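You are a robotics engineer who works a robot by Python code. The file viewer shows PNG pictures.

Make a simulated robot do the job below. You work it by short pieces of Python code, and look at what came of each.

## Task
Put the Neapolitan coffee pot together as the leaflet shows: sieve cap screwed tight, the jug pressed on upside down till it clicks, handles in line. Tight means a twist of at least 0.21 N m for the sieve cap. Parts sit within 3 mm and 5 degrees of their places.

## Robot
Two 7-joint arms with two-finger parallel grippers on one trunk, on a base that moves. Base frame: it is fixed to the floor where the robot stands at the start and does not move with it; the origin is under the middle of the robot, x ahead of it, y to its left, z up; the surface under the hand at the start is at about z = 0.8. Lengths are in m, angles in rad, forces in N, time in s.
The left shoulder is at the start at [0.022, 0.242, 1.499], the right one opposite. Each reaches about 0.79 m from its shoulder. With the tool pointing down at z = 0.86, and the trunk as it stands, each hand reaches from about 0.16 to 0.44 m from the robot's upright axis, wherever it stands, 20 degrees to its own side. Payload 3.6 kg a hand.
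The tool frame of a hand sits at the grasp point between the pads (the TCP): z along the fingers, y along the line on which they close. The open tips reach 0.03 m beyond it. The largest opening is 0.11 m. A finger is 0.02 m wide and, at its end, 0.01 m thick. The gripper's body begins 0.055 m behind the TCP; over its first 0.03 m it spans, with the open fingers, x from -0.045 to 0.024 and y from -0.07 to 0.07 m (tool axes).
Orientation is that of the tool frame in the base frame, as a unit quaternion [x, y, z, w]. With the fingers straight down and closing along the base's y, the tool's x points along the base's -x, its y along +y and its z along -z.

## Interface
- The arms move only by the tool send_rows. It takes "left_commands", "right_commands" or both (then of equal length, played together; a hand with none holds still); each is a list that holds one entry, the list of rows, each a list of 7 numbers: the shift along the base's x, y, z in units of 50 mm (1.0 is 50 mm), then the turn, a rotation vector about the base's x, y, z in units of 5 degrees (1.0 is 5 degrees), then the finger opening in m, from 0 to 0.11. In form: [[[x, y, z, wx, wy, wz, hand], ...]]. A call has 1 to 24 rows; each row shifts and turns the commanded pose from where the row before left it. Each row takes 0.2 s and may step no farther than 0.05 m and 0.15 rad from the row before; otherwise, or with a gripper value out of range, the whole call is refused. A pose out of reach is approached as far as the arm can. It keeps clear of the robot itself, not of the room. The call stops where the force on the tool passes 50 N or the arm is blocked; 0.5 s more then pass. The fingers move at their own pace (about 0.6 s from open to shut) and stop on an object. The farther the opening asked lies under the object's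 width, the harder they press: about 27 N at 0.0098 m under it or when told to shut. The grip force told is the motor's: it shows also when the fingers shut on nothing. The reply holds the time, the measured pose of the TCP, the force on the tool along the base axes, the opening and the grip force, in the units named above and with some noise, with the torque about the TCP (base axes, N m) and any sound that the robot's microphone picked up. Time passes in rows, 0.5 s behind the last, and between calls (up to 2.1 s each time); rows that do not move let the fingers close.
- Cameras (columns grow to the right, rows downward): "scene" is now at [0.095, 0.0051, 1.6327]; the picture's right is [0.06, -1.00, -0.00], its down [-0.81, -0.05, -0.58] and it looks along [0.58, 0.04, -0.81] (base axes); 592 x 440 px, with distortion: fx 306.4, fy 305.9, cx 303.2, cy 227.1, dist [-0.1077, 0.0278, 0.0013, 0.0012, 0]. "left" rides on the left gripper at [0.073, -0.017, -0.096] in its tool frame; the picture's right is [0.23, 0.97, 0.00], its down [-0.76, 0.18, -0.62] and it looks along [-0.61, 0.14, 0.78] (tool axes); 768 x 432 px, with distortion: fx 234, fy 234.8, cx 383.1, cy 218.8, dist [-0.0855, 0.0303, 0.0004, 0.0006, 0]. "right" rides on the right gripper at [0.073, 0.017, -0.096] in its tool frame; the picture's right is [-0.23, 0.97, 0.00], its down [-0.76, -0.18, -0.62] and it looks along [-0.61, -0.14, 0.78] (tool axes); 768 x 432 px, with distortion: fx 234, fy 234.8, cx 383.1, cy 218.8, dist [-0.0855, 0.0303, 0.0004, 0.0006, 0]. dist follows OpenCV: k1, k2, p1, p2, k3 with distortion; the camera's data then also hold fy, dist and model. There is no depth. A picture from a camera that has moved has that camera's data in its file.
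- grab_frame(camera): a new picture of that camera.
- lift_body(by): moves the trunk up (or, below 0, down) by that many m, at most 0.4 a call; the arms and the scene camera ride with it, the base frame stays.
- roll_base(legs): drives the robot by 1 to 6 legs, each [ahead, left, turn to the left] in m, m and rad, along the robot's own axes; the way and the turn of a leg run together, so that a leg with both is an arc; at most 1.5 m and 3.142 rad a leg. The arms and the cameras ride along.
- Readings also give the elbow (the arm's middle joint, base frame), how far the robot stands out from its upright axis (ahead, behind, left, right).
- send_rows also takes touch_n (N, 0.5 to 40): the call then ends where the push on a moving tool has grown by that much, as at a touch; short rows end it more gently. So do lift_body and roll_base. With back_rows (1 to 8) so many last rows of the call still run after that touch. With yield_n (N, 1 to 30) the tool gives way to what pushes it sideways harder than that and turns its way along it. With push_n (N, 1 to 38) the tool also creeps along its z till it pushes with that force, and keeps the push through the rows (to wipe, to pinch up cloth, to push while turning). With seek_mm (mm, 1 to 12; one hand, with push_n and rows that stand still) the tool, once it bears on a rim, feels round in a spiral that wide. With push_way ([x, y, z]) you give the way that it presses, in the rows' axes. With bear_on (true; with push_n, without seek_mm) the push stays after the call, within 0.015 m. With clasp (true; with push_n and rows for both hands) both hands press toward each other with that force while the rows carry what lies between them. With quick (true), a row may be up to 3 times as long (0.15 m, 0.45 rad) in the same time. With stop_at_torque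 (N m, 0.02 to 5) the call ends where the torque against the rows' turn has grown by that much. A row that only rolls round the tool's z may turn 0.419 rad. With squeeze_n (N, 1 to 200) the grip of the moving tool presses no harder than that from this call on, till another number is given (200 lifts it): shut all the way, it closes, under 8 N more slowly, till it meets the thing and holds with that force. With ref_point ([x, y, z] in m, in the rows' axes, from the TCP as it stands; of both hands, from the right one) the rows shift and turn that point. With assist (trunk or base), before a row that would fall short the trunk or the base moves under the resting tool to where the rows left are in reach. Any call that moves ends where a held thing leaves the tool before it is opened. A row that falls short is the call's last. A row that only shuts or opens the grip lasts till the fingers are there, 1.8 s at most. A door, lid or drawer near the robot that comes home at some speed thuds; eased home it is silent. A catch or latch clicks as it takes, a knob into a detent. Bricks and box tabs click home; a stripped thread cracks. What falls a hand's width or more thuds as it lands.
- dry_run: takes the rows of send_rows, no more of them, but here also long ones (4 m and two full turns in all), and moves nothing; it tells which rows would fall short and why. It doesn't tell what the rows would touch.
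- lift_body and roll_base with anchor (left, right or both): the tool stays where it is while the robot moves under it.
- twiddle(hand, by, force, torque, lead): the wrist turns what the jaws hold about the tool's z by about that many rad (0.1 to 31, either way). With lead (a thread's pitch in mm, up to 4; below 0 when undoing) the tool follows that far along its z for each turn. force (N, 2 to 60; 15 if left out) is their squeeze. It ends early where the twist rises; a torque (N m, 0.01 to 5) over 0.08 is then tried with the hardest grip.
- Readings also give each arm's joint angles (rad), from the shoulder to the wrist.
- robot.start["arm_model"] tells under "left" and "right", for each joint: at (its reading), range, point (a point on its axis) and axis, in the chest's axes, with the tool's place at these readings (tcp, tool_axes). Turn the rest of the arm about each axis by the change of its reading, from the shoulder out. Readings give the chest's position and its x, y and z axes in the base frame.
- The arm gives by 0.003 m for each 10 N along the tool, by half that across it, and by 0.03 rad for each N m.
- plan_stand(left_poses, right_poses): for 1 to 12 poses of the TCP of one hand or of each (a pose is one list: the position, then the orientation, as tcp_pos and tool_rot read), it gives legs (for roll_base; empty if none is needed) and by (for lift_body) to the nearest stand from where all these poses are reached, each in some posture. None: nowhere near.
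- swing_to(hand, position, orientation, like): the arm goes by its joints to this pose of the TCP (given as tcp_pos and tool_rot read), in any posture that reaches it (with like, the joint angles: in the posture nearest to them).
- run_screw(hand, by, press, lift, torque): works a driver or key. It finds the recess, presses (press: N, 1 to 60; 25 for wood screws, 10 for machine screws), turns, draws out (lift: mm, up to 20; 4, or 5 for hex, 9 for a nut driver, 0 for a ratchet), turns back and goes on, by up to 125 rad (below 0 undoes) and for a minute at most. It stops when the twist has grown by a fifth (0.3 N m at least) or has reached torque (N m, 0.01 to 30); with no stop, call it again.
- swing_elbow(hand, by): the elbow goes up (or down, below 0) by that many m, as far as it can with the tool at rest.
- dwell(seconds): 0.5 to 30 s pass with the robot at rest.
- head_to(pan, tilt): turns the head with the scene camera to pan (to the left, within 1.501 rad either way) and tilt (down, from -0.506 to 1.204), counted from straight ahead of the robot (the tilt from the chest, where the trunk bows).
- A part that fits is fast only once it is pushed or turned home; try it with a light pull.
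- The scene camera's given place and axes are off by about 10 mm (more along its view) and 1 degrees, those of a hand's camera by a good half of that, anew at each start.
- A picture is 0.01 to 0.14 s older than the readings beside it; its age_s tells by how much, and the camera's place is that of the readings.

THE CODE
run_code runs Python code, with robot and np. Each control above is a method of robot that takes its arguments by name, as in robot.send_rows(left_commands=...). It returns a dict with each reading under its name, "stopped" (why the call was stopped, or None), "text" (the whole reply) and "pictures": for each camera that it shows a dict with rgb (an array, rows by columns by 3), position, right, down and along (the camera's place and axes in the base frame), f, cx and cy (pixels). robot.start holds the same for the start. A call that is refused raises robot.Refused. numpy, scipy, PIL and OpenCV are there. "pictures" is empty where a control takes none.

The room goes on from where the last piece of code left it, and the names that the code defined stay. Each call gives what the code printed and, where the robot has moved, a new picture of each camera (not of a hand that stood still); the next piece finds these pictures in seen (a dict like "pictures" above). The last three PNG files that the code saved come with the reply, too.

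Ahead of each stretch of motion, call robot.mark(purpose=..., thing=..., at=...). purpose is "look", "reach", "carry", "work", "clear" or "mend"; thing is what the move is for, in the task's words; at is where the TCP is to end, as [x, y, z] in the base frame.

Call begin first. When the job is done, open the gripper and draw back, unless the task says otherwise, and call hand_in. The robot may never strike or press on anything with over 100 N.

Request:
begin()

```text
The code runs in /workdir/runs/start0.
t: 0.0
left_tcp_pos: [0.4401, 0.2395, 1.1389]
left_tool_rot: [0.0, 1.0, 0.0, -0.001]
left_force: [-0.3, 0.0, -0.3]
left_torque: [0.02, 0.03, 0.0]
left_opening: 0.1101
left_gripper_force: 0.1
left_joint angles: [0.421, -0.185, 0.183, 1.649, 0.902, -2.724, 0.955]
left_elbow: [0.1702, 0.1893, 1.2292]
right_tcp_pos: [0.4498, -0.152, 1.1235]
right_tool_rot: [0.002, 1.0, 0.0, 0.0]
right_force: [0.4, -0.2, -0.6]
right_torque: [0.0, -0.01, 0.01]
right_opening: 0.11
right_gripper_force: 0.1
right_joint angles: [1.319, 0.527, -1.794, 1.527, -2.204, 1.44, -2.487]
right_elbow: [0.2938, -0.3737, 1.4209]
trunk travel left (down, up): [-0.612, 0.151]
robot x, y, heading: [-0.0029, -0.0021, 0.0]
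stands out: [0.508, 0.286, 0.31, 0.446]
chest position: [0.0035, -0.001, 1.5011]
chest axes: [[1.0, 0.0, -0.0062], [0.0, 1.0, 0.0], [0.0062, 0.0, 1.0]]
head pan, tilt: [0.065, 0.946]
at 0 s; pictures: scene, right, left
```

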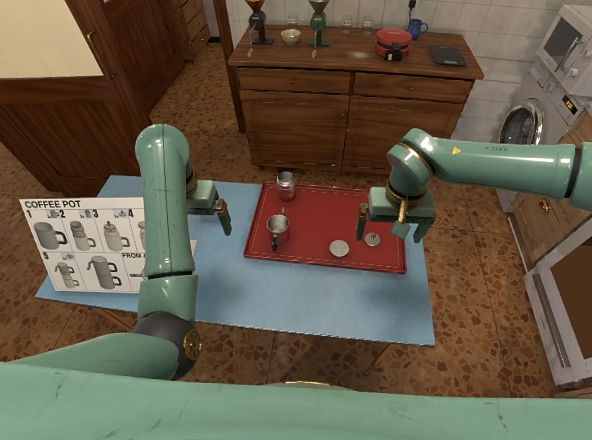

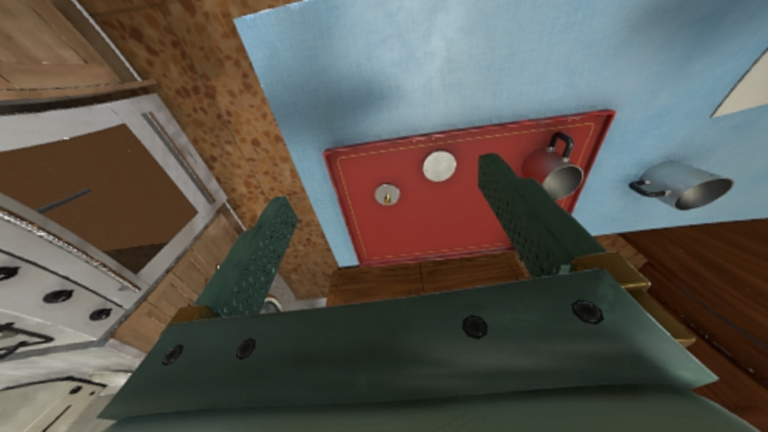

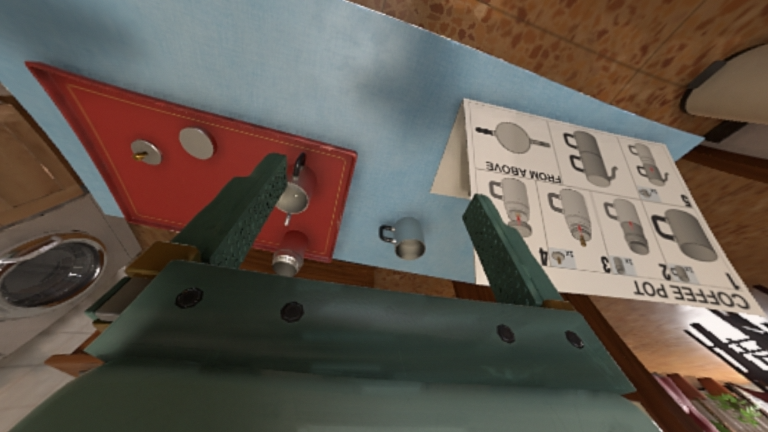

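```python
import cv2, json
from PIL import Image
print(robot.start.keys())
P=robot.start['pictures']
for k,v in P.items():
    print(k,{a:(b if a!='rgb' else b.shape) for a,b in v.items()})
def crop(pic,x0,y0,x1,y1,s,name,rot=False):
    im=pic['rgb'] if isinstance(pic,dict) else pic
    c=cv2.resize(np.ascontiguousarray(im[y0:y1,x0:x1]),None,fx=s,fy=s,interpolation=cv2.INTER_CUBIC)
    if rot: c=c[::-1,::-1]
    Image.fromarray(np.ascontiguousarray(c)).save(name)
crop(P['left'],420,80,768,330,4,'a.png',True)
crop(P['scene'],230,160,430,290,6,'b.png')
crop(P['scene'],10,180,190,310,6,'c.png')
print(robot.start['arm_model'])
```

```text
dict_keys(['stopped', 'text', 't', 'left_tcp_pos', 'left_tool_rot', 'left_force', 'left_torque', 'left_opening', 'left_gripper_force', 'left_joint angles', 'left_elbow', 'right_tcp_pos', 'right_tool_rot', 'right_force', 'right_torque', 'right_opening', 'right_gripper_force', 'right_joint angles', 'right_elbow', 'trunk travel left (down, up)', 'robot x, y, heading', 'stands out', 'chest position', 'chest axes', 'head pan, tilt', 'pictures', 'arm_model'])
scene {'position': array([0.095 , 0.0051, 1.6327]), 'right': array([ 6.38e-02, -9.98e-01, -1.00e-04]), 'down': array([-0.8094, -0.0517, -0.585 ]), 'along': array([ 0.5838,  0.0374, -0.811 ]), 'f': 306.4, 'cx': 303.2, 'cy': 227.1, 'fy': 305.9, 'dist': array([-0.1077,  0.0278,  0.0013,  0.0012,  0.    ]), 'model': 'radial', 'age_s': 0.072, 'rgb': (440, 592, 3)}
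right {'position': array([ 0.3783, -0.1358,  1.2191]), 'right': array([2.283e-01, 9.736e-01, 3.000e-04]), 'down': array([ 0.7615, -0.1787,  0.623 ]), 'along': array([ 0.6066, -0.142 , -0.7822]), 'f': 234.0, 'cx': 383.1, 'cy': 218.8, 'fy': 234.8, 'dist': array([-0.0855,  0.0303,  0.0004,  0.0006,  0.    ]), 'model': 'radial', 'age_s': 0.074, 'rgb': (432, 768, 3)}
left {'position': array([0.3669, 0.223 , 1.2343]), 'right': array([-2.263e-01,  9.740e-01,  1.000e-04]), 'down': array([0.7614, 0.1768, 0.6237]), 'along': array([ 0.6076,  0.1412, -0.7816]), 'f': 234.0, 'cx': 383.1, 'cy': 218.8, 'fy': 234.8, 'dist': array([-0.0855,  0.0303,  0.0004,  0.0006,  0.    ]), 'model': 'radial', 'age_s': 0.08, 'rgb': (432, 768, 3)}
{'left': {'at': [0.42028, -0.185, 0.18274, 1.64934, 0.90146, -2.72394, 0.9547], 'range': [[-1.15192, 2.96706], [-0.40143, 2.56563], [-2.56563, 2.56563], [0.03491, 2.51327], [-2.86234, 2.86234], [-2.86234, 2.86234], [-3.00197, 3.00197]], 'point': [[0.0194, 0.1737, 0.0003], [0.0194, 0.2418, 0.0002], [0.0569, 0.2245, -0.0837], [0.1712, 0.1896, -0.2689], [0.2658, 0.2024, -0.2535], [0.4375, 0.2401, -0.1673], [0.4378, 0.2401, -0.2223]], 'axis': [[0.0, -1.0, 0.0], [0.9128, 0.0, 0.4084], [-0.4014, 0.184, 0.8972], [0.092, -0.9666, 0.2394], [-0.877, -0.1925, -0.4402], [-0.7095, -0.5005, 0.4961], [-0.0057, -0.0001, 1.0]], 'slides': [False, False, False, False, False, False, False], 'tcp': [0.4386, 0.2401, -0.3573], 'tool_axes': [[-1.0, -0.0001, -0.0057], [-0.0001, 1.0, 0.0001], [0.0057, 0.0001, -1.0]]}, 'right': {'at': [1.31964, 0.52639, -1.7949, 1.52804, -2.20487, 1.43972, -2.48692], 'range': [[-1.15192, 2.96706], [-0.40143, 2.56563], [-2.56563, 2.56563], [0.03491, 2.51327], [-2.86234, 2.86234], [-2.86234, 2.86234], [-3.00197, 3.00197]], 'point': [[0.0194, -0.1736, 0.0003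], [0.0194, -0.2417, 0.0003], [0.0978, -0.2887, -0.0198], [0.2929, -0.3738, -0.0765], [0.3587, -0.3139, -0.1142], [0.4478, -0.1531, -0.1819], [0.4481, -0.1531, -0.2369]], 'axis': [[0.0, -1.0, 0.0], [-0.2482, 0.0, -0.9687], [0.8376, -0.5024, -0.2146], [0.3501, 0.1922, 0.9168], [0.4548, 0.8208, -0.3457], [-0.5235, 0.6872, -0.5037], [0.0062, -0.0004, -1.0]], 'slides': [False, False, False, False, False, False, False], 'tcp': [0.449, -0.1532, -0.3719], 'tool_axes': [[-1.0, 0.001, -0.0062], [0.001, 1.0, -0.0004], [0.0062, -0.0004, -1.0]]}}
at 0 s; pictures: a.png, b.png, c.png
```

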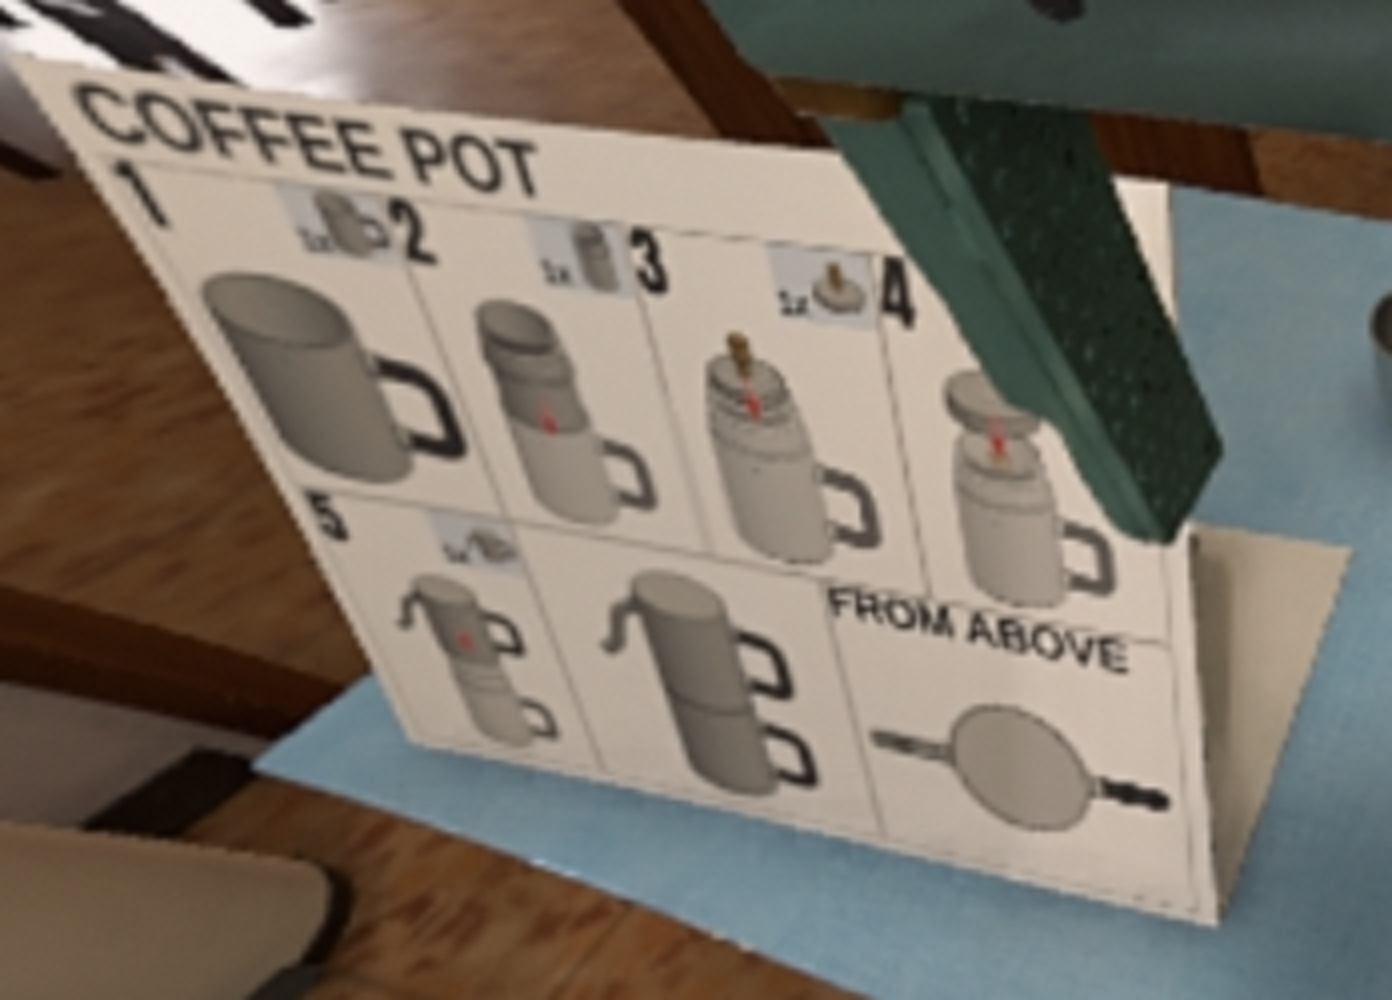

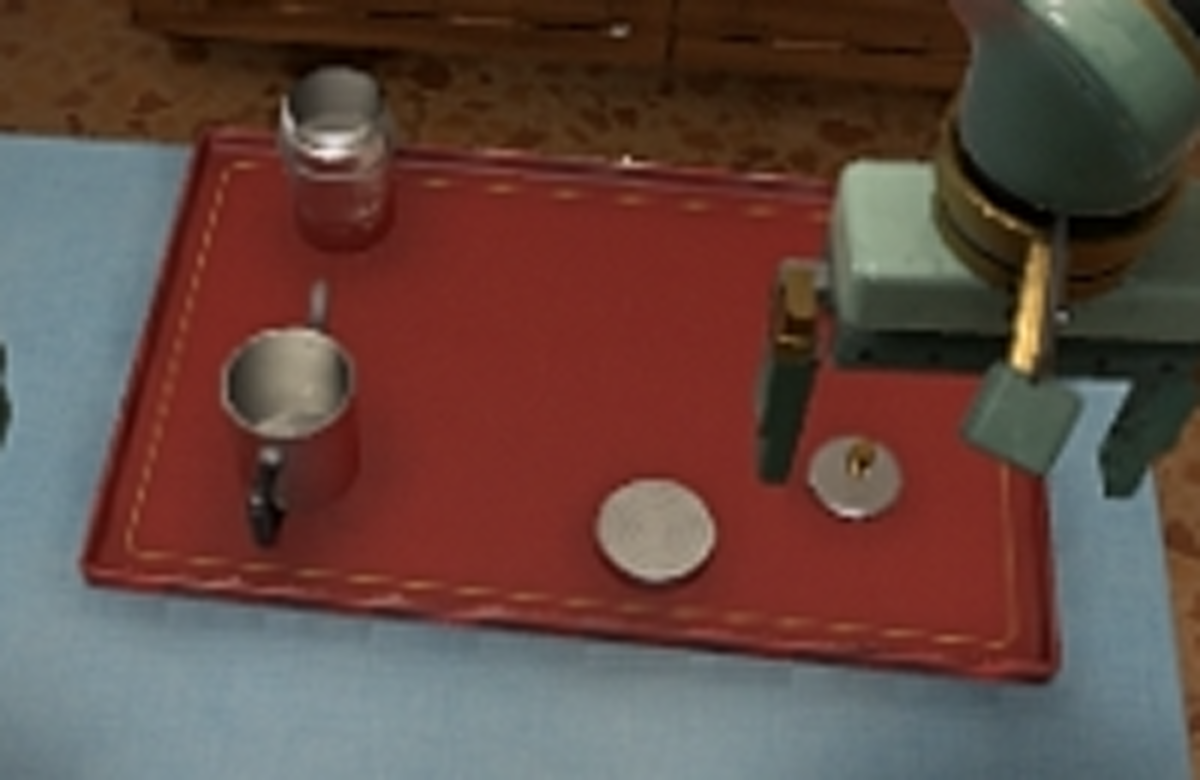

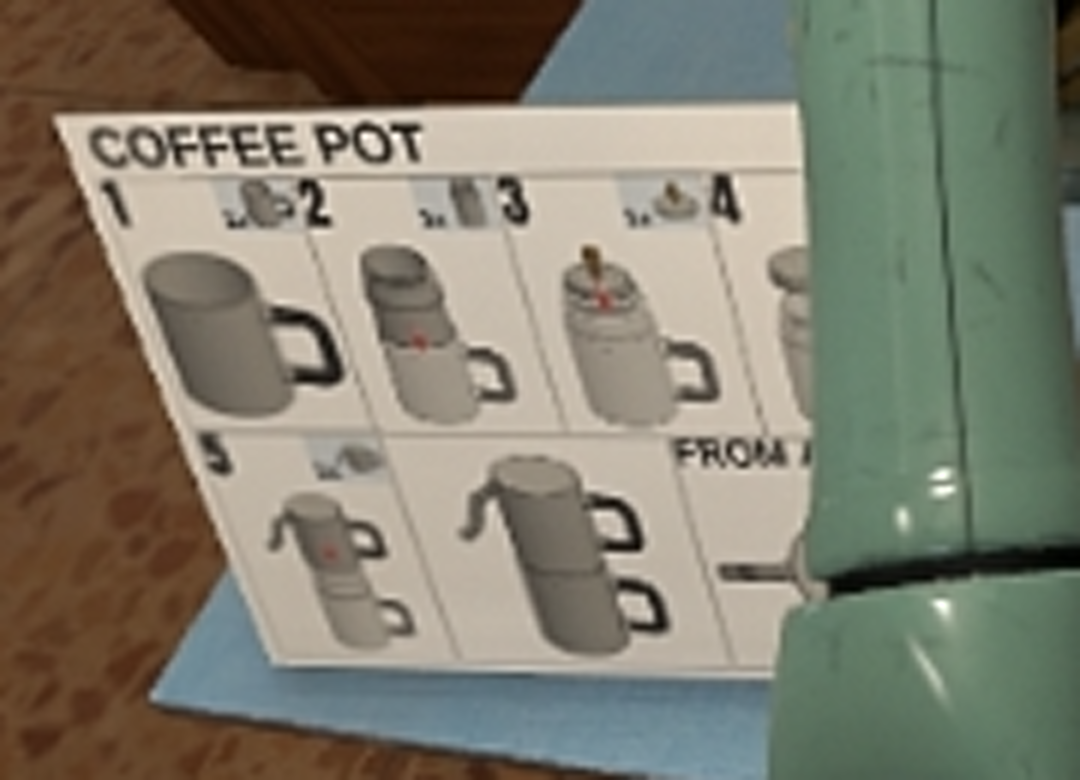

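```python
from scipy.spatial.transform import Rotation as Rot
def Kof(p): return np.array([[p['f'],0,p['cx']],[0,p.get('fy',p['f']),p['cy']],[0,0,1.]])
def Rof(p): return np.array([p['right'],p['down'],p['along']],float)
def ray(p,u,v):
    n=cv2.undistortPointsIter(np.array([[[u,v]]],float),Kof(p),np.array(p['dist'],float),None,None,(3,100,1e-10))[0,0]
    d=Rof(p).T@np.array([n[0],n[1],1.]); return d/np.linalg.norm(d)
def onz(p,u,v,z):
    d=ray(p,u,v); o=np.array(p['position']); return o+d*(z-o[2])/d[2]
def proj(p,X):
    X=np.atleast_2d(X); c=(X-np.array(p['position']))@Rof(p).T
    x=c[:,0]/c[:,2]; y=c[:,1]/c[:,2]; k1,k2,p1,p2,k3=p['dist']; r2=x*x+y*y
    g=1+k1*r2+k2*r2*r2+k3*r2**3
    xd=x*g+2*p1*x*y+p2*(r2+2*x*x); yd=y*g+p1*(r2+2*y*y)+2*p2*x*y
    return np.c_[p['f']*xd+p['cx'],p.get('fy',p['f'])*yd+p['cy']]
def tri(obs):
    A=np.zeros((3,3));b=np.zeros(3)
    for p,u,v in obs:
        d=ray(p,u,v);M=np.eye(3)-np.outer(d,d);A+=M;b+=M@np.array(p['position'])
    X=np.linalg.solve(A,b)
    return X,[np.round(proj(p,X)[0]-[u,v],1) for p,u,v in obs]
def avg(cam,n=6):
    ps=[robot.grab_frame(camera=cam)['pictures'][cam] for i in range(n)]
    q=dict(ps[-1]); q['rgb']=np.clip(np.mean([p['rgb'].astype(float) for p in ps],0)+.5,0,255).astype(np.uint8)
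    for k in ['position','right','down','along']: q[k]=np.mean([p[k] for p in ps],0)
    return q
S0=avg('scene');L0=avg('left');R0=avg('right')
crop(L0,250,140,450,290,6,'a.png',True)
crop(R0,510,110,750,230,6,'b.png',True)
crop(R0,360,135,480,220,10,'c.png',True)
```

```text
at 0 s; pictures: a.png, b.png, c.png
```

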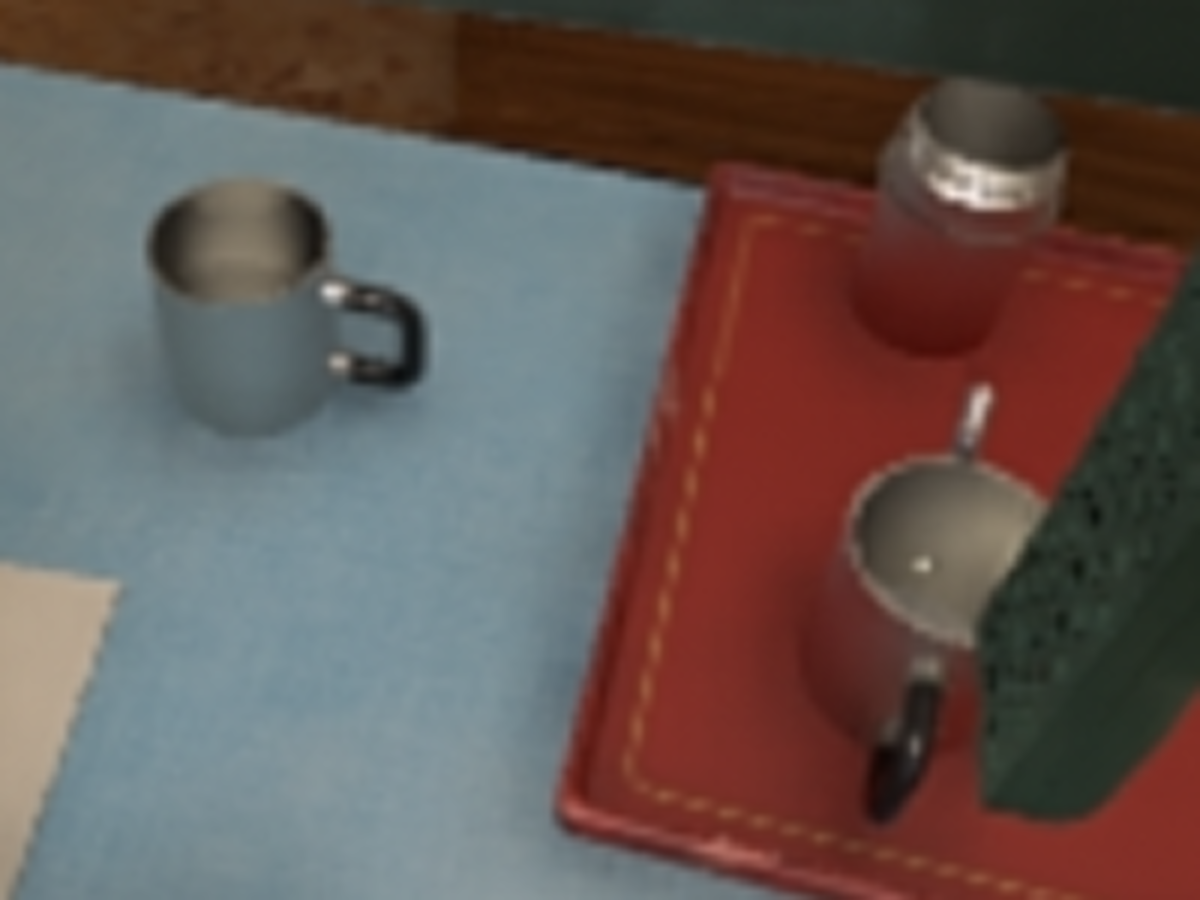

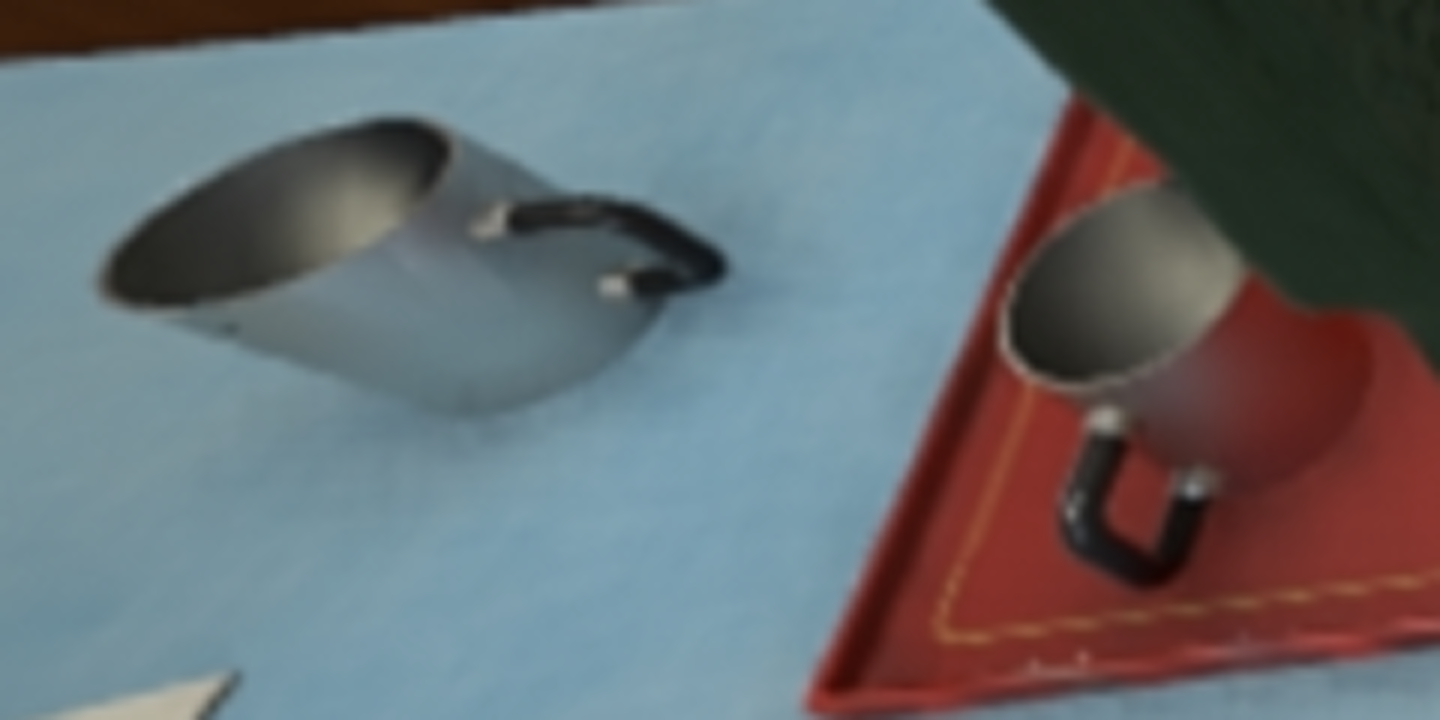

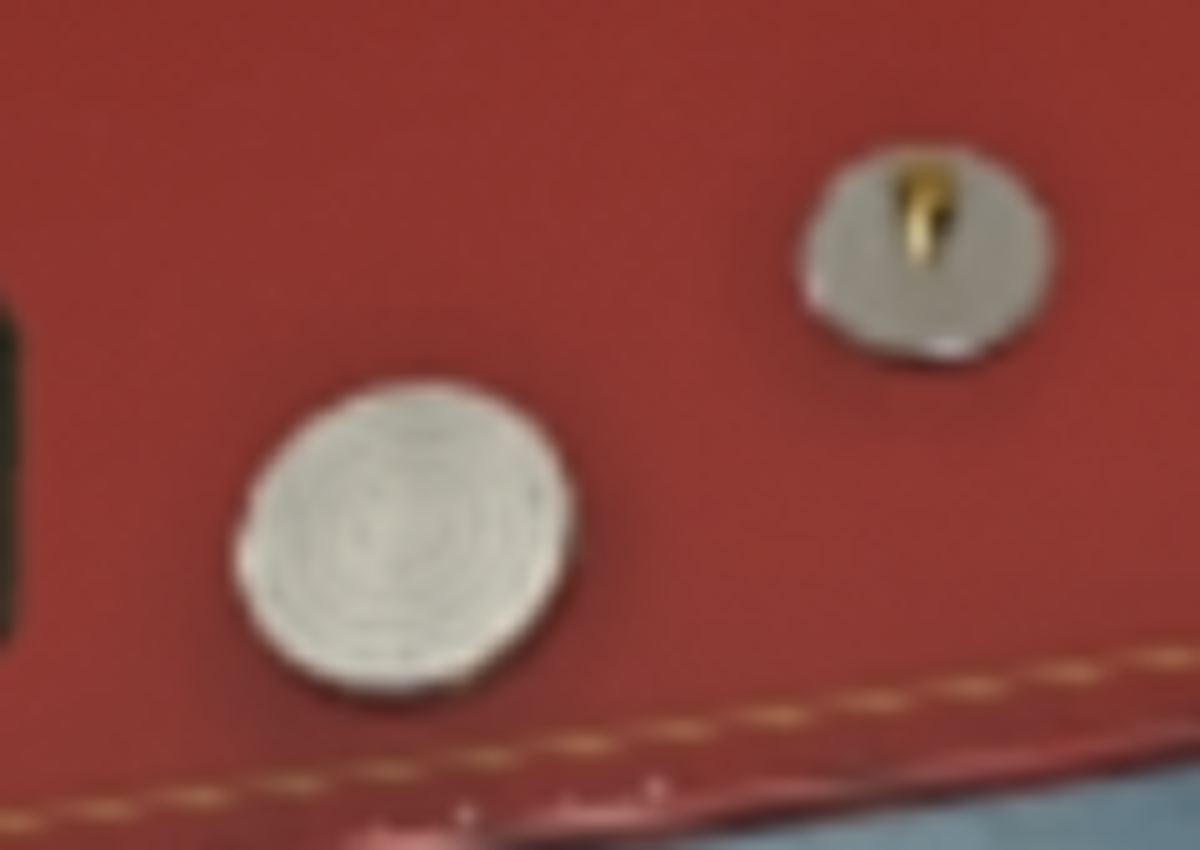

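```python
def cu(x0,y0,x1,y1,s,rot):
    if rot: return lambda X,Y:(x1-(X+.5)/s-.5,y1-(Y+.5)/s-.5)
    return lambda X,Y:(x0+(X+.5)/s-.5,y0+(Y+.5)/s-.5)
fl=cu(250,140,450,290,6,True); fr=cu(510,110,750,230,6,True); fr2=cu(360,135,480,220,10,True); fs=cu(230,160,430,290,6,False)
np.set_printoptions(precision=4,suppress=True,linewidth=150)
print('tray near left stitch',tri([(L0,*fl(630,785)),(R0,*fr(942,635)),(S0,*fs(127,550))]))
print('tray near left corner',tri([(L0,*fl(560,812)),(R0,*fr(812,702)),(S0,*fs(84,570))]))
print('leaflet corner',tri([(L0,*fl(122,582)),(R0,*fr(238,675))]))
print('boiler rim c',tri([(L0,*fl(240,241)),(R0,*fr(283,213))]))
print('boiler h top',tri([(L0,*fl(335,292)),(R0,*fr(490,221))]))
print('boiler h low',tri([(L0,*fl(339,362)),(R0,*fr(617,286))]))
print('jug h top',tri([(L0,*fl(928,668)),(R0,*fr(1105,420)),(S0,*fs(269,457))]))
print('jug rim c',tri([(L0,*fl(958,550)),(R0,*fr(1125,285)),(S0,*fs(289,383))]))
print('spout tip',tri([(L0,*fl(982,390)),(S0,*fs(320,286))]))
print('sleeve rim',tri([(L0,*fl(990,125)),(S0,*fs(335,100))]))
print('cap',tri([(L0,196,143),(R0,*fr2(405,535)),(S0,*fs(656,530))]))
print('disc',tri([(L0,146.5,152),(R0,*fr2(926,252)),(S0,*fs(855,477))]))
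print('knob',tri([(L0,138,155.5),(R0,*fr2(925,178)),(S0,*fs(862,453))]))
crop(L0,110,110,230,180,10,'a.png',True)
crop(L0,470,160,620,280,8,'b.png',True)
```

```text
tray near left stitch (array([0.5697, 0.195 , 0.8187]), [array([0.4, 2.7]), array([2., 1.]), array([1. , 2.4])])
tray near left corner (array([0.5517, 0.2145, 0.829 ]), [array([-0.2,  2.9]), array([1.5, 0.2]), array([0.5, 2. ])])
leaflet corner (array([0.604 , 0.3782, 0.8128]), [array([-0.1,  0.5]), array([ 0.1, -0.6])])
boiler rim c (array([0.7082, 0.3598, 0.8855]), [array([-0.1,  0.7]), array([-0.3, -0.8])])
boiler h top (array([0.706 , 0.3247, 0.8702]), [array([-0.2,  0.9]), array([-0.2, -0.9])])
boiler h low (array([0.7065, 0.3248, 0.8302]), [array([-0.1,  0.5]), array([-0.1, -0.5])])
jug h top (array([0.5941, 0.1193, 0.8782]), [array([0.9, 1.9]), array([1.8, 1.4]), array([1.1, 2. ])])
jug rim c (array([0.6291, 0.1136, 0.8909]), [array([0.6, 2.1]), array([1.2, 2. ]), array([0.7, 2.4])])
spout tip (array([0.6912, 0.1056, 0.8964]), [array([0. , 2.5]), array([0.2, 1.5])])
sleeve rim (array([0.8047, 0.1064, 0.9161]), [array([0.7, 3.1]), array([0.8, 1.9])])
cap (array([ 0.5881, -0.0761,  0.8338]), [array([0.1, 2. ]), array([2.6, 2.5]), array([1.2, 2.9])])
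disc (array([ 0.6306, -0.1816,  0.8276]), [array([-0.1,  1.7]), array([2.7, 2.6]), array([1.3, 3. ])])
knob (array([ 0.6325, -0.1823,  0.8466]), [array([-0.1,  3.2]), array([2.7, 1.5]), array([1.4, 3.2])])
at 0 s; pictures: a.png, b.png
```

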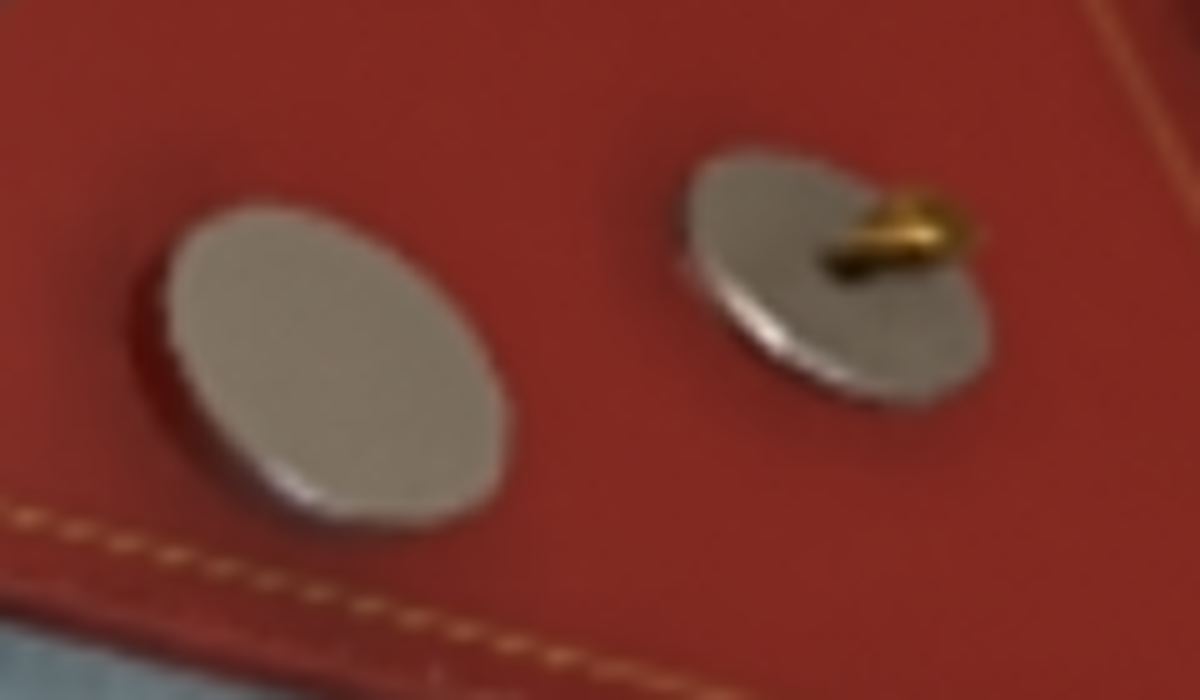

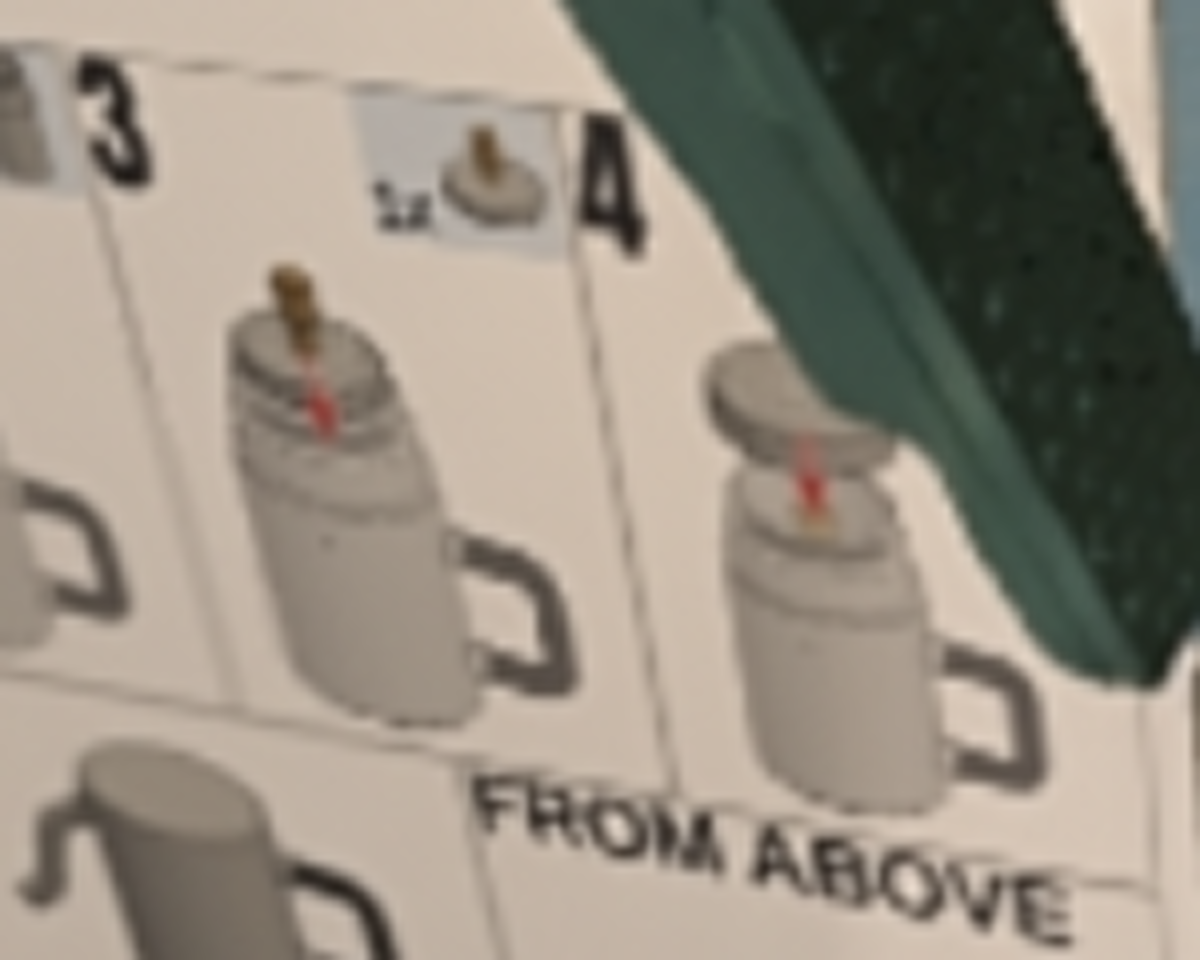

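```python
for n,uv in dict(nr=(434,345),nl=(35,297),fl=(111,175)).items(): print(n,onz(S0,*uv,0.81))
print(tri([(S0,434,345),(R0,233,19)]), tri([(S0,35,297),(L0,704,138)]))
print('leaflet',tri([(S0,19,199),(L0,765,315)]),onz(L0,463.5,99,0.81),onz(L0,470,197,0.81))
def Q(R): return list(Rot.from_matrix(R).as_quat())
Rdown=np.diag([-1.,1,-1])
def Rz(a): return Rot.from_euler('z',a,degrees=True).as_matrix()
def Rtool(z,xhint):
    z=np.array(z,float);z/=np.linalg.norm(z);x=np.array(xhint,float);x=x-z*(x@z);x/=np.linalg.norm(x);return np.c_[x,np.cross(z,x),z]
def pose(p,R): return [float(a) for a in list(p)+Q(R)]
def ps(**k):
    try:
        r=robot.plan_stand(**k); print(r['text'])
    except Exception as e: print('ref',e)
ps(left_poses=[pose([.805,.106,.92],Rdown),pose([.805,.106,1.03],Rdown),pose([.708,.36,1.03],Rdown),pose([.708,.36,.92],Rdown)])
ps(right_poses=[pose([.63,-.18,.86],Rdown),pose([.588,-.076,.845],Rdown),pose([.708,.36,1.0],Rz(45)@Rdown),pose([.708,.36,.92],Rz(45)@Rdown)])
ps(right_poses=[pose([.612,.116,.86],Rtool([1,-.15,0],[0,0,1])),pose([.708,.343,.92],Rtool([0,1,0],[0,0,-1]))])
crop(S0,0,250,480,440,3,'a.png')
```

```text
nr [ 0.3235 -0.3283  0.81  ]
nl [0.3733 0.8449 0.81  ]
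fl [0.8953 0.8248 0.81  ]
(array([ 0.3124, -0.3124,  0.8501]), [array([ 0.1, -0. ]), array([ 0.2, -0.1])]) (array([0.3718, 0.8422, 0.8115]), [array([0.2, 0.3]), array([0.3, 0.5])])
leaflet (array([0.5448, 0.7982, 1.067 ]), [array([-0.2,  0.9]), array([-1. ,  1.6])]) [0.4155 0.3732 0.81  ] [0.5947 0.4707 0.81  ]
legs: [[0.225, 0.0, 0.0], [0.0, 0.0, -0.262]]
by: -0.3
legs: [[0.225, 0.375, 0.0]]
by: -0.3
legs: [[0.15, 0.15, 0.0], [0.0, 0.0, 0.262]]
by: -0.4
at 0 s; pictures: scene, a.png
```

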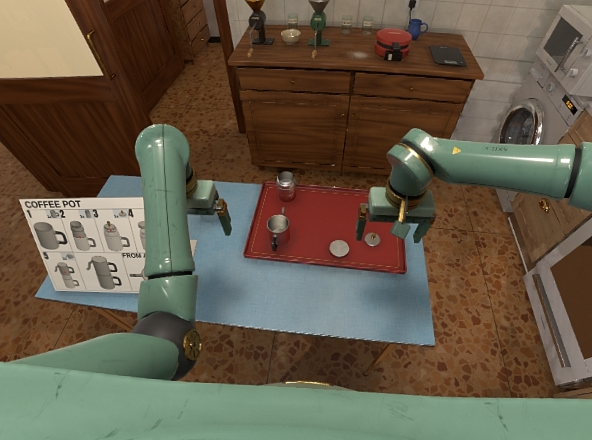

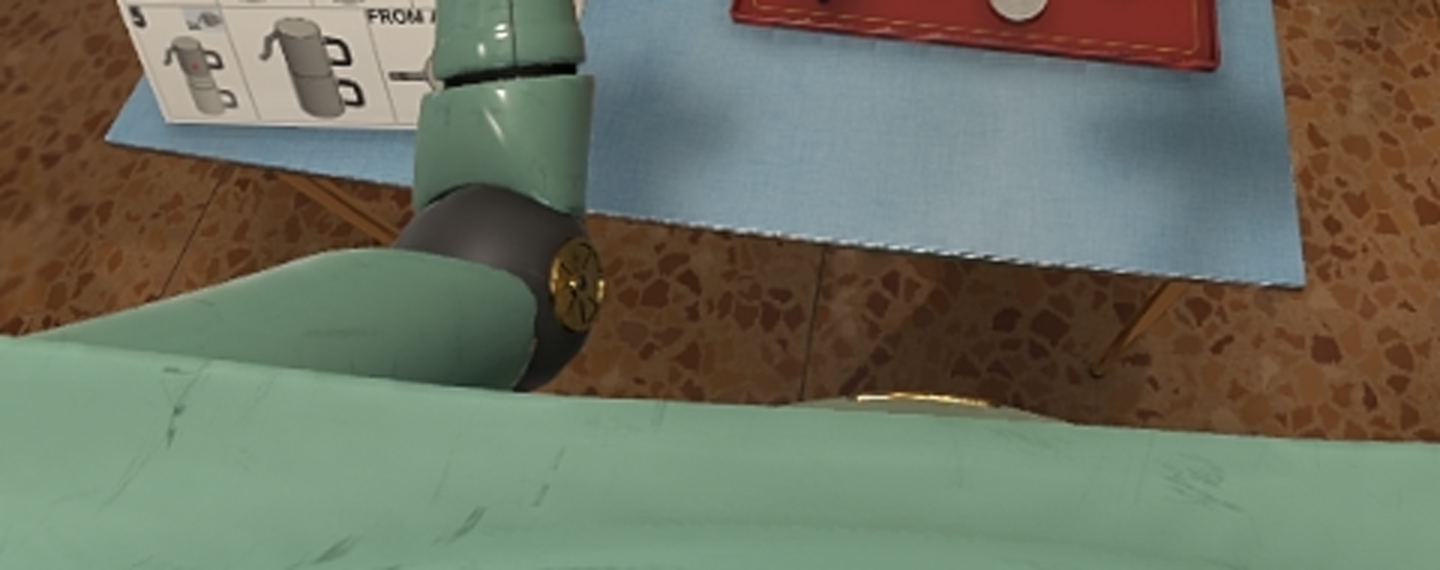

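```python
for x in [0.85,0.95,1.1]:
    ps(left_poses=[pose([x,.3,.92],Rdown)],right_poses=[pose([x,0,.92],Rdown)])
for z in [0.9,0.7,0.5,0.3,0.15]:
    print(z); ps(left_poses=[pose([.58,.24,z],Rdown)],right_poses=[pose([.58,-.24,z],Rdown)])
from scipy.optimize import least_squares
AM=robot.start['arm_model']
def fk(h,q):
    m=AM[h];R=np.eye(3);t=np.zeros(3);pts=[]
    for i in range(7):
        a=np.array(m['axis'][i]);a=a/np.linalg.norm(a);p=np.array(m['point'][i])
        pts.append(R@p+t)
        Ri=Rot.from_rotvec(a*(q[i]-m['at'][i])).as_matrix()
        t=R@(p-Ri@p)+t;R=R@Ri
    return R@np.array(m['tcp'])+t,R@np.array(m['tool_axes']).T,np.array(pts)
st=robot.start
for h in ['left','right']:
    p,R,pts=fk(h,st[h+'_joint angles']);C=np.array(st['chest axes']).T
    print(C@p+st['chest position'],st[h+'_tcp_pos'],C@pts[3]+st['chest position'])
print(robot.dry_run(left_commands=[[[6,0,-4,0,0,0,.11]]])['text'])
```

```text
legs: [[1.05, 0.075, 0.0]]
by: 0.0
legs: [[1.05, 0.15, 0.0]]
by: 0.0
legs: [[1.2, 0.15, 0.0]]
by: 0.0
0.9
legs: []
by: -0.4
0.7
legs: []
by: -0.5
0.5
legs: []
by: -0.6
0.3
legs: []
by: -0.6
0.15
legs: None
by: None
[0.4401 0.2391 1.1413] [0.4401, 0.2395, 1.1389] [0.1732 0.1886 1.2312]
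[ 0.4503 -0.1545  1.1263] [0.4498, -0.152, 1.1235] [ 0.2958 -0.375   1.4227]
left hand would fall short: row 1 (row 1: the arm is stretched; short by 0.206 m and 0.0 rad; the last pose is in reach with the trunk moved by -0.55 m; with assist the robot looks for a place from which the rows are in reach)
at 0 s; pictures: scene
```

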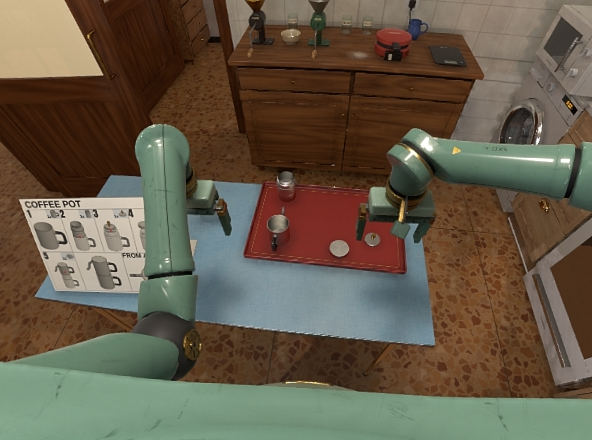

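```python
print('leg foot',onz(S0,366,374.5,0.0))
key=[pose([.805,.106,.92],Rdown),pose([.708,.36,1.03],Rdown),pose([.708,.36,.92],Rdown),pose([.63,-.18,.86],Rz(-45)@Rdown)]
ps(left_poses=key)
ps(left_poses=key+[pose([.9,.2,.95],Rdown)])
ps(left_poses=key+[pose([.93,.25,.95],Rdown)])
Rh=Rtool([0,np.cos(.56),-np.sin(.56)],[0,0,1])
ps(left_poses=[pose([.708,.36,.93],Rdown),pose([.708,.36,1.03],Rdown)],right_poses=[pose([.708,.285,.865],Rh),pose([.629,.114,.89],Rdown)])
def chest(bx,by,psi,z): return np.array([bx,by,z])+Rz(psi)@np.array([.005,0,0]),Rz(psi)
def wfk(h,q,ch):
    p,R,pts=fk(h,q);c,C=ch;return C@p+c,C@R,pts@C.T+c
def swivel(h,pts):
    S,E,W=pts[1],pts[3],pts[5];n=(W-S)/np.linalg.norm(W-S);d=np.array([0,0,-1.]);d-=n*(d@n);d/=np.linalg.norm(d)
    o=np.cross(n,d)*(1 if h=='left' else -1);e=E-S
    return np.degrees(np.arctan2(e@o,e@d))
def ik(h,p,R,ch,q0,sw=None):
    lo,hi=np.array(AM[h]['range']).T
    q0=np.clip(q0,lo+1e-3,hi-1e-3)
    def f(q):
        a,B,pts=wfk(h,q,ch)
        r=list(a-p)+list(0.2*Rot.from_matrix(B@R.T).as_rotvec())
        if sw is not None: r.append(0.0005*((swivel(h,pts)-sw+180)%360-180))
        return np.r_[r,0.0005*(q-q0)]
    s=least_squares(f,q0,bounds=(lo,hi));return s.x,np.linalg.norm(s.fun[:6])
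qL=np.array(st['left_joint angles']);qR=np.array(st['right_joint angles'])
ch0=chest(0,0,0,1.5)
print(swivel('left',wfk('left',qL,ch0)[2]),swivel('right',wfk('right',qR,ch0)[2]))
leafpts=np.array([[x,y,z] for y in np.linspace(.37,.81,23) for x,z in [(.415+.13*t,.81+.257*t) for t in np.linspace(0,1,14)]+[(.605-.06*t,.81+.257*t) for t in np.linspace(0,1,14)]])
def segd(P,a,b):
    t=np.clip((P-a)@(b-a)/((b-a)@(b-a)),0,1);return np.linalg.norm(P-a-t[:,None]*(b-a),axis=1).min()
def show(h,name,p,R,ch,q,sw):
    q,e=ik(h,np.array(p),R,ch,q,sw);a,B,pts=wfk(h,q,ch)
    print(f'{name:10s} e={e:.4f} q={np.round(q,2)} elbow={np.round(pts[3],2)} sw={swivel(h,pts):.0f} leaf={min(segd(leafpts,pts[1],pts[3]),segd(leafpts,pts[3],pts[5])):.3f}');return q
q=show('left','low',[.44,.24,1.139],Rdown,chest(0,0,0,1.25),qL,90)
c1=chest(.18,.08,-35,1.25);c2=chest(.21,.15,10,1.25)
for n,p,yaw in [('sleeve',[.805,.106,.92],-20),('sleeve up',[.805,.106,1.02],-20),('boiler up',[.708,.36,1.02],0),('boiler',[.708,.36,.92],0),('disc',[.63,-.18,.86],-50),('cap',[.588,-.076,.845],-50)]:
    q=show('left',n,p,Rz(yaw)@Rdown,c1,q,95)
for yaw in [90,0,-90]: show('left','boiler2',[.708,.36,.93],Rz(yaw)@Rdown,c2,q,95)
q=show('right','low',[.45,-.15,1.12],Rdown,chest(0,0,0,1.25),qR,90)
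show('right','hold',[.708,.285,.865],Rh,c2,q,60);show('right','jug',[.629,.114,.89],Rz(-8)@Rdown,c2,q,60)
```

```text
leg foot [ 0.3868 -0.2887  0.    ]
legs: [[0.15, -0.075, 0.0], [0.0, 0.0, -0.262]]
by: -0.4
legs: [[0.225, 0.0, 0.0], [0.0, 0.0, -0.524]]
by: -0.3
legs: [[0.225, 0.075, 0.0], [0.0, 0.0, -1.047]]
by: -0.3
legs: [[0.225, 0.3, 0.0]]
by: -0.3
-14.950790771361058 96.69956057723392
low        e=0.1009 q=[ 0.83 -0.4   0.31  1.81  0.44 -2.86  0.67] elbow=[0.26 0.13 1.07] sw=-29 leaf=0.274
sleeve     e=0.0000 q=[ 1.29  0.9  -1.58  1.31  1.91 -1.55  1.14] elbow=[0.64 0.33 1.19] sw=95 leaf=0.149
sleeve up  e=0.0000 q=[ 1.55  0.96 -1.68  1.42  2.12 -1.75  1.26] elbow=[0.64 0.34 1.24] sw=95 leaf=0.186
boiler up  e=0.0000 q=[ 1.54  1.79 -1.68  1.96  2.06 -1.73  1.32] elbow=[0.49 0.54 1.25] sw=95 leaf=0.169
boiler     e=0.0002 q=[ 2.24  1.8  -2.57  1.86  1.78 -1.53  1.22] elbow=[0.49 0.53 1.2 ] sw=96 leaf=0.101
disc       e=0.0000 q=[ 1.28  0.06 -1.78  0.88  1.89 -1.43  1.02] elbow=[0.58 0.08 1.15] sw=95 leaf=0.253
cap        e=0.0000 q=[ 1.25  0.42 -1.82  1.53  1.67 -1.41  1.35] elbow=[0.63 0.19 1.15] sw=95 leaf=0.196
boiler2    e=0.0000 q=[ 1.4   0.32 -1.72  1.17  1.96 -1.57  2.73] elbow=[0.47 0.51 1.19] sw=95 leaf=0.100
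boiler2    e=0.0000 q=[ 1.4   0.32 -1.72  1.17  1.96 -1.57  1.16] elbow=[0.47 0.52 1.19] sw=95 leaf=0.100
boiler2    e=0.0000 q=[ 1.4   0.32 -1.72  1.17  1.96 -1.57 -0.42] elbow=[0.47 0.51 1.19] sw=95 leaf=0.100
low        e=0.0000 q=[ 1.68  0.6  -1.54  1.7  -2.14  2.03 -2.71] elbow=[ 0.3  -0.39  1.28] sw=90 leaf=0.582
hold       e=0.0000 q=[ 0.85  0.2  -1.19  0.98 -1.5   0.81 -1.46] elbow=[ 0.52 -0.08  1.05] sw=60 leaf=0.281
jug        e=0.0002 q=[ 0.87  0.46 -1.2   1.71 -2.86  2.04 -2.41] elbow=[ 0.52 -0.16  1.07] sw=62 leaf=0.270
at 0 s; pictures: scene
```

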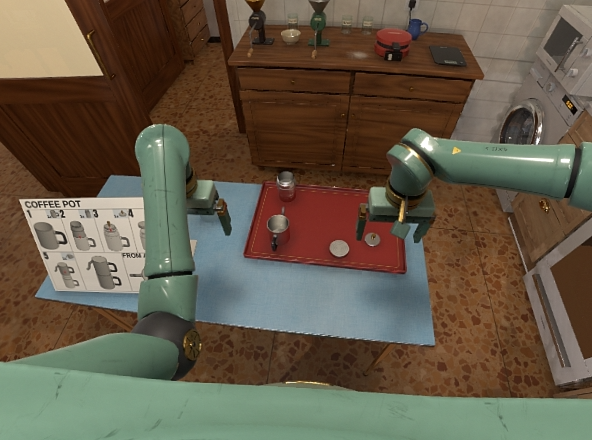

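```python
ps(left_poses=[pose([.78,.3,1.2],Rdown)],right_poses=[pose([.78,-.15,1.2],Rdown)])
ps(left_poses=[pose([.78,.3,1.0],Rdown)],right_poses=[pose([.78,-.15,1.0],Rdown)])
qT=show('left','t',[.43,.26,1.13],Rz(15)@Rdown,ch0,np.array([1.32,.53,-1.79,1.53,2.2,-1.44,1.0]),105)
for t in np.linspace(0,1,9):
    a,B,pts=wfk('left',qL+(qT-qL)*t,ch0);print(np.round(a,3),np.round(B[:,2],2),np.round(pts[3],2))
q=qL.copy()
for sw in range(-15,106,15): q=show('left','sw',[.44,.24,1.139],Rdown,ch0,q,sw)
from scipy.interpolate import CubicSpline, PchipInterpolator
from scipy.spatial.transform import Slerp
last=dict(robot.start)
def upd(r,pr=True):
    last.update({k:v for k,v in r.items() if k!='pictures'})
    if pr: print(r['text'])
    return r
def cur(h): return np.array(last[h+'_tcp_pos'],float),Rot.from_quat(last[h+'_tool_rot']).as_matrix()
grip={'left':.11,'right':.11}
def mkrows(h,wps,R1=None,g=None,n=None,vmax=.04,wmax=.13,rspan=(0,1),gspan=(0,1),p0=None,R0=None):
    a,B=cur(h)
    if p0 is not None:a=np.array(p0)
    if R0 is not None:B=R0
    Pw=np.array([a]+[np.array(w,float) for w in wps]);d=np.r_[0,np.cumsum(np.linalg.norm(np.diff(Pw,axis=0),axis=1)+1e-6)]
    sp=PchipInterpolator(d/d[-1],Pw);u=np.linspace(0,1,400);X=sp(u);s=np.r_[0,np.cumsum(np.linalg.norm(np.diff(X,axis=0),axis=1)+1e-9)]
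    rv=np.zeros(3) if R1 is None else Rot.from_matrix(R1@B.T).as_rotvec()
    g0=grip[h];g1=g0 if g is None else g
    for N in ([n] if n else range(2,80)):
        v=np.minimum(1,np.minimum(np.arange(1,N+1),np.arange(N,0,-1))/2.5);t=np.r_[0,np.cumsum(v)]/v.sum()
        Pp=sp(np.interp(t*s[-1],s,u));tr=np.clip((t-rspan[0])/(rspan[1]-rspan[0]),0,1);tg=np.clip((t-gspan[0])/(gspan[1]-gspan[0]),0,1)
        if np.linalg.norm(np.diff(Pp,axis=0),axis=1).max()<=vmax and np.diff(tr).max()*np.linalg.norm(rv)<=wmax:break
    return [[float(x) for x in np.r_[(Pp[i+1]-Pp[i])/.05,np.degrees(rv*(tr[i+1]-tr[i]))/5,np.clip(g0+(g1-g0)*tg[i+1],0,.11)]] for i in range(N)]
def brief(r):
    keep=[l for l in r['text'].split('\n') if not l.startswith(('chest axes','head pan','trunk travel','stands out'))]
    print('\n'.join(keep))
def send(left=None,right=None,pr=True,**k):
    n=len(left if left is not None else right)
    for i in range(0,n,24):
        a={}
        if left is not None:a['left_commands']=[left[i:i+24]]
        if right is not None:a['right_commands']=[right[i:i+24]]
        r=upd(robot.send_rows(**a,**k),False)
        if left is not None:grip['left']=left[i:i+24][-1][6]
        if right is not None:grip['right']=right[i:i+24][-1][6]
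        if r['stopped']:break
    if pr:brief(r)
    return r
def still(h,n=1,g=None): return [[0,0,0,0,0,0,float(grip[h] if g is None else g)] for _ in range(n)]
def mark(p,t,at): robot.mark(purpose=p,thing=t,at=[float(x) for x in at])
```

```text
legs: [[1.05, 0.0, 0.0]]
by: 0.0
legs: [[0.225, 0.075, 0.0]]
by: -0.3
t          e=0.0000 q=[ 1.41  0.81 -1.93  1.68  1.76 -1.31  1.56] elbow=[0.25 0.45 1.45] sw=105 leaf=0.299
[0.444 0.24  1.143] [ 0.01 -0.   -1.  ] [0.18 0.19 1.23]
[0.506 0.193 1.211] [ 0.25 -0.02 -0.97] [0.21 0.22 1.25]
[0.533 0.141 1.258] [ 0.39 -0.07 -0.92] [0.24 0.25 1.27]
[0.535 0.1   1.274] [ 0.43 -0.11 -0.89] [0.26 0.28 1.3 ]
[0.523 0.082 1.262] [ 0.41 -0.13 -0.9 ] [0.28 0.32 1.33]
[0.506 0.092 1.231] [ 0.34 -0.11 -0.94] [0.28 0.35 1.36]
[0.485 0.131 1.193] [ 0.23 -0.06 -0.97] [0.28 0.38 1.39]
[0.461 0.19  1.158] [ 0.11 -0.01 -0.99] [0.27 0.42 1.42]
[0.43 0.26 1.13] [-0. -0. -1.] [0.25 0.45 1.45]
sw         e=0.0000 q=[ 0.41 -0.19  0.18  1.65  0.9  -2.72  0.95] elbow=[0.17 0.19 1.23] sw=-15 leaf=0.311
sw         e=0.0000 q=[ 0.39 -0.   -0.    1.65  1.24 -2.81  1.25] elbow=[0.17 0.24 1.22] sw=-0 leaf=0.311
sw         e=0.0000 q=[ 0.41  0.18 -0.19  1.65  1.43 -2.72  1.39] elbow=[0.17 0.29 1.23] sw=15 leaf=0.310
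sw         e=0.0000 q=[ 0.46  0.36 -0.39  1.65  1.53 -2.53  1.43] elbow=[0.18 0.34 1.25] sw=30 leaf=0.310
sw         e=0.0000 q=[ 0.56  0.52 -0.62  1.65  1.58 -2.3   1.44] elbow=[0.19 0.38 1.28] sw=45 leaf=0.310
sw         e=0.0000 q=[ 0.72  0.66 -0.89  1.65  1.63 -2.07  1.43] elbow=[0.21 0.41 1.32] sw=60 leaf=0.311
sw         e=0.0000 q=[ 0.93  0.75 -1.21  1.65  1.68 -1.82  1.41] elbow=[0.23 0.43 1.36] sw=75 leaf=0.311
sw         e=0.0000 q=[ 1.18  0.78 -1.57  1.65  1.73 -1.58  1.37] elbow=[0.25 0.44 1.41] sw=90 leaf=0.311
sw         e=0.0000 q=[ 1.43  0.75 -1.93  1.65  1.79 -1.33  1.33] elbow=[0.27 0.43 1.46] sw=105 leaf=0.311
at 0 s; pictures: scene
```

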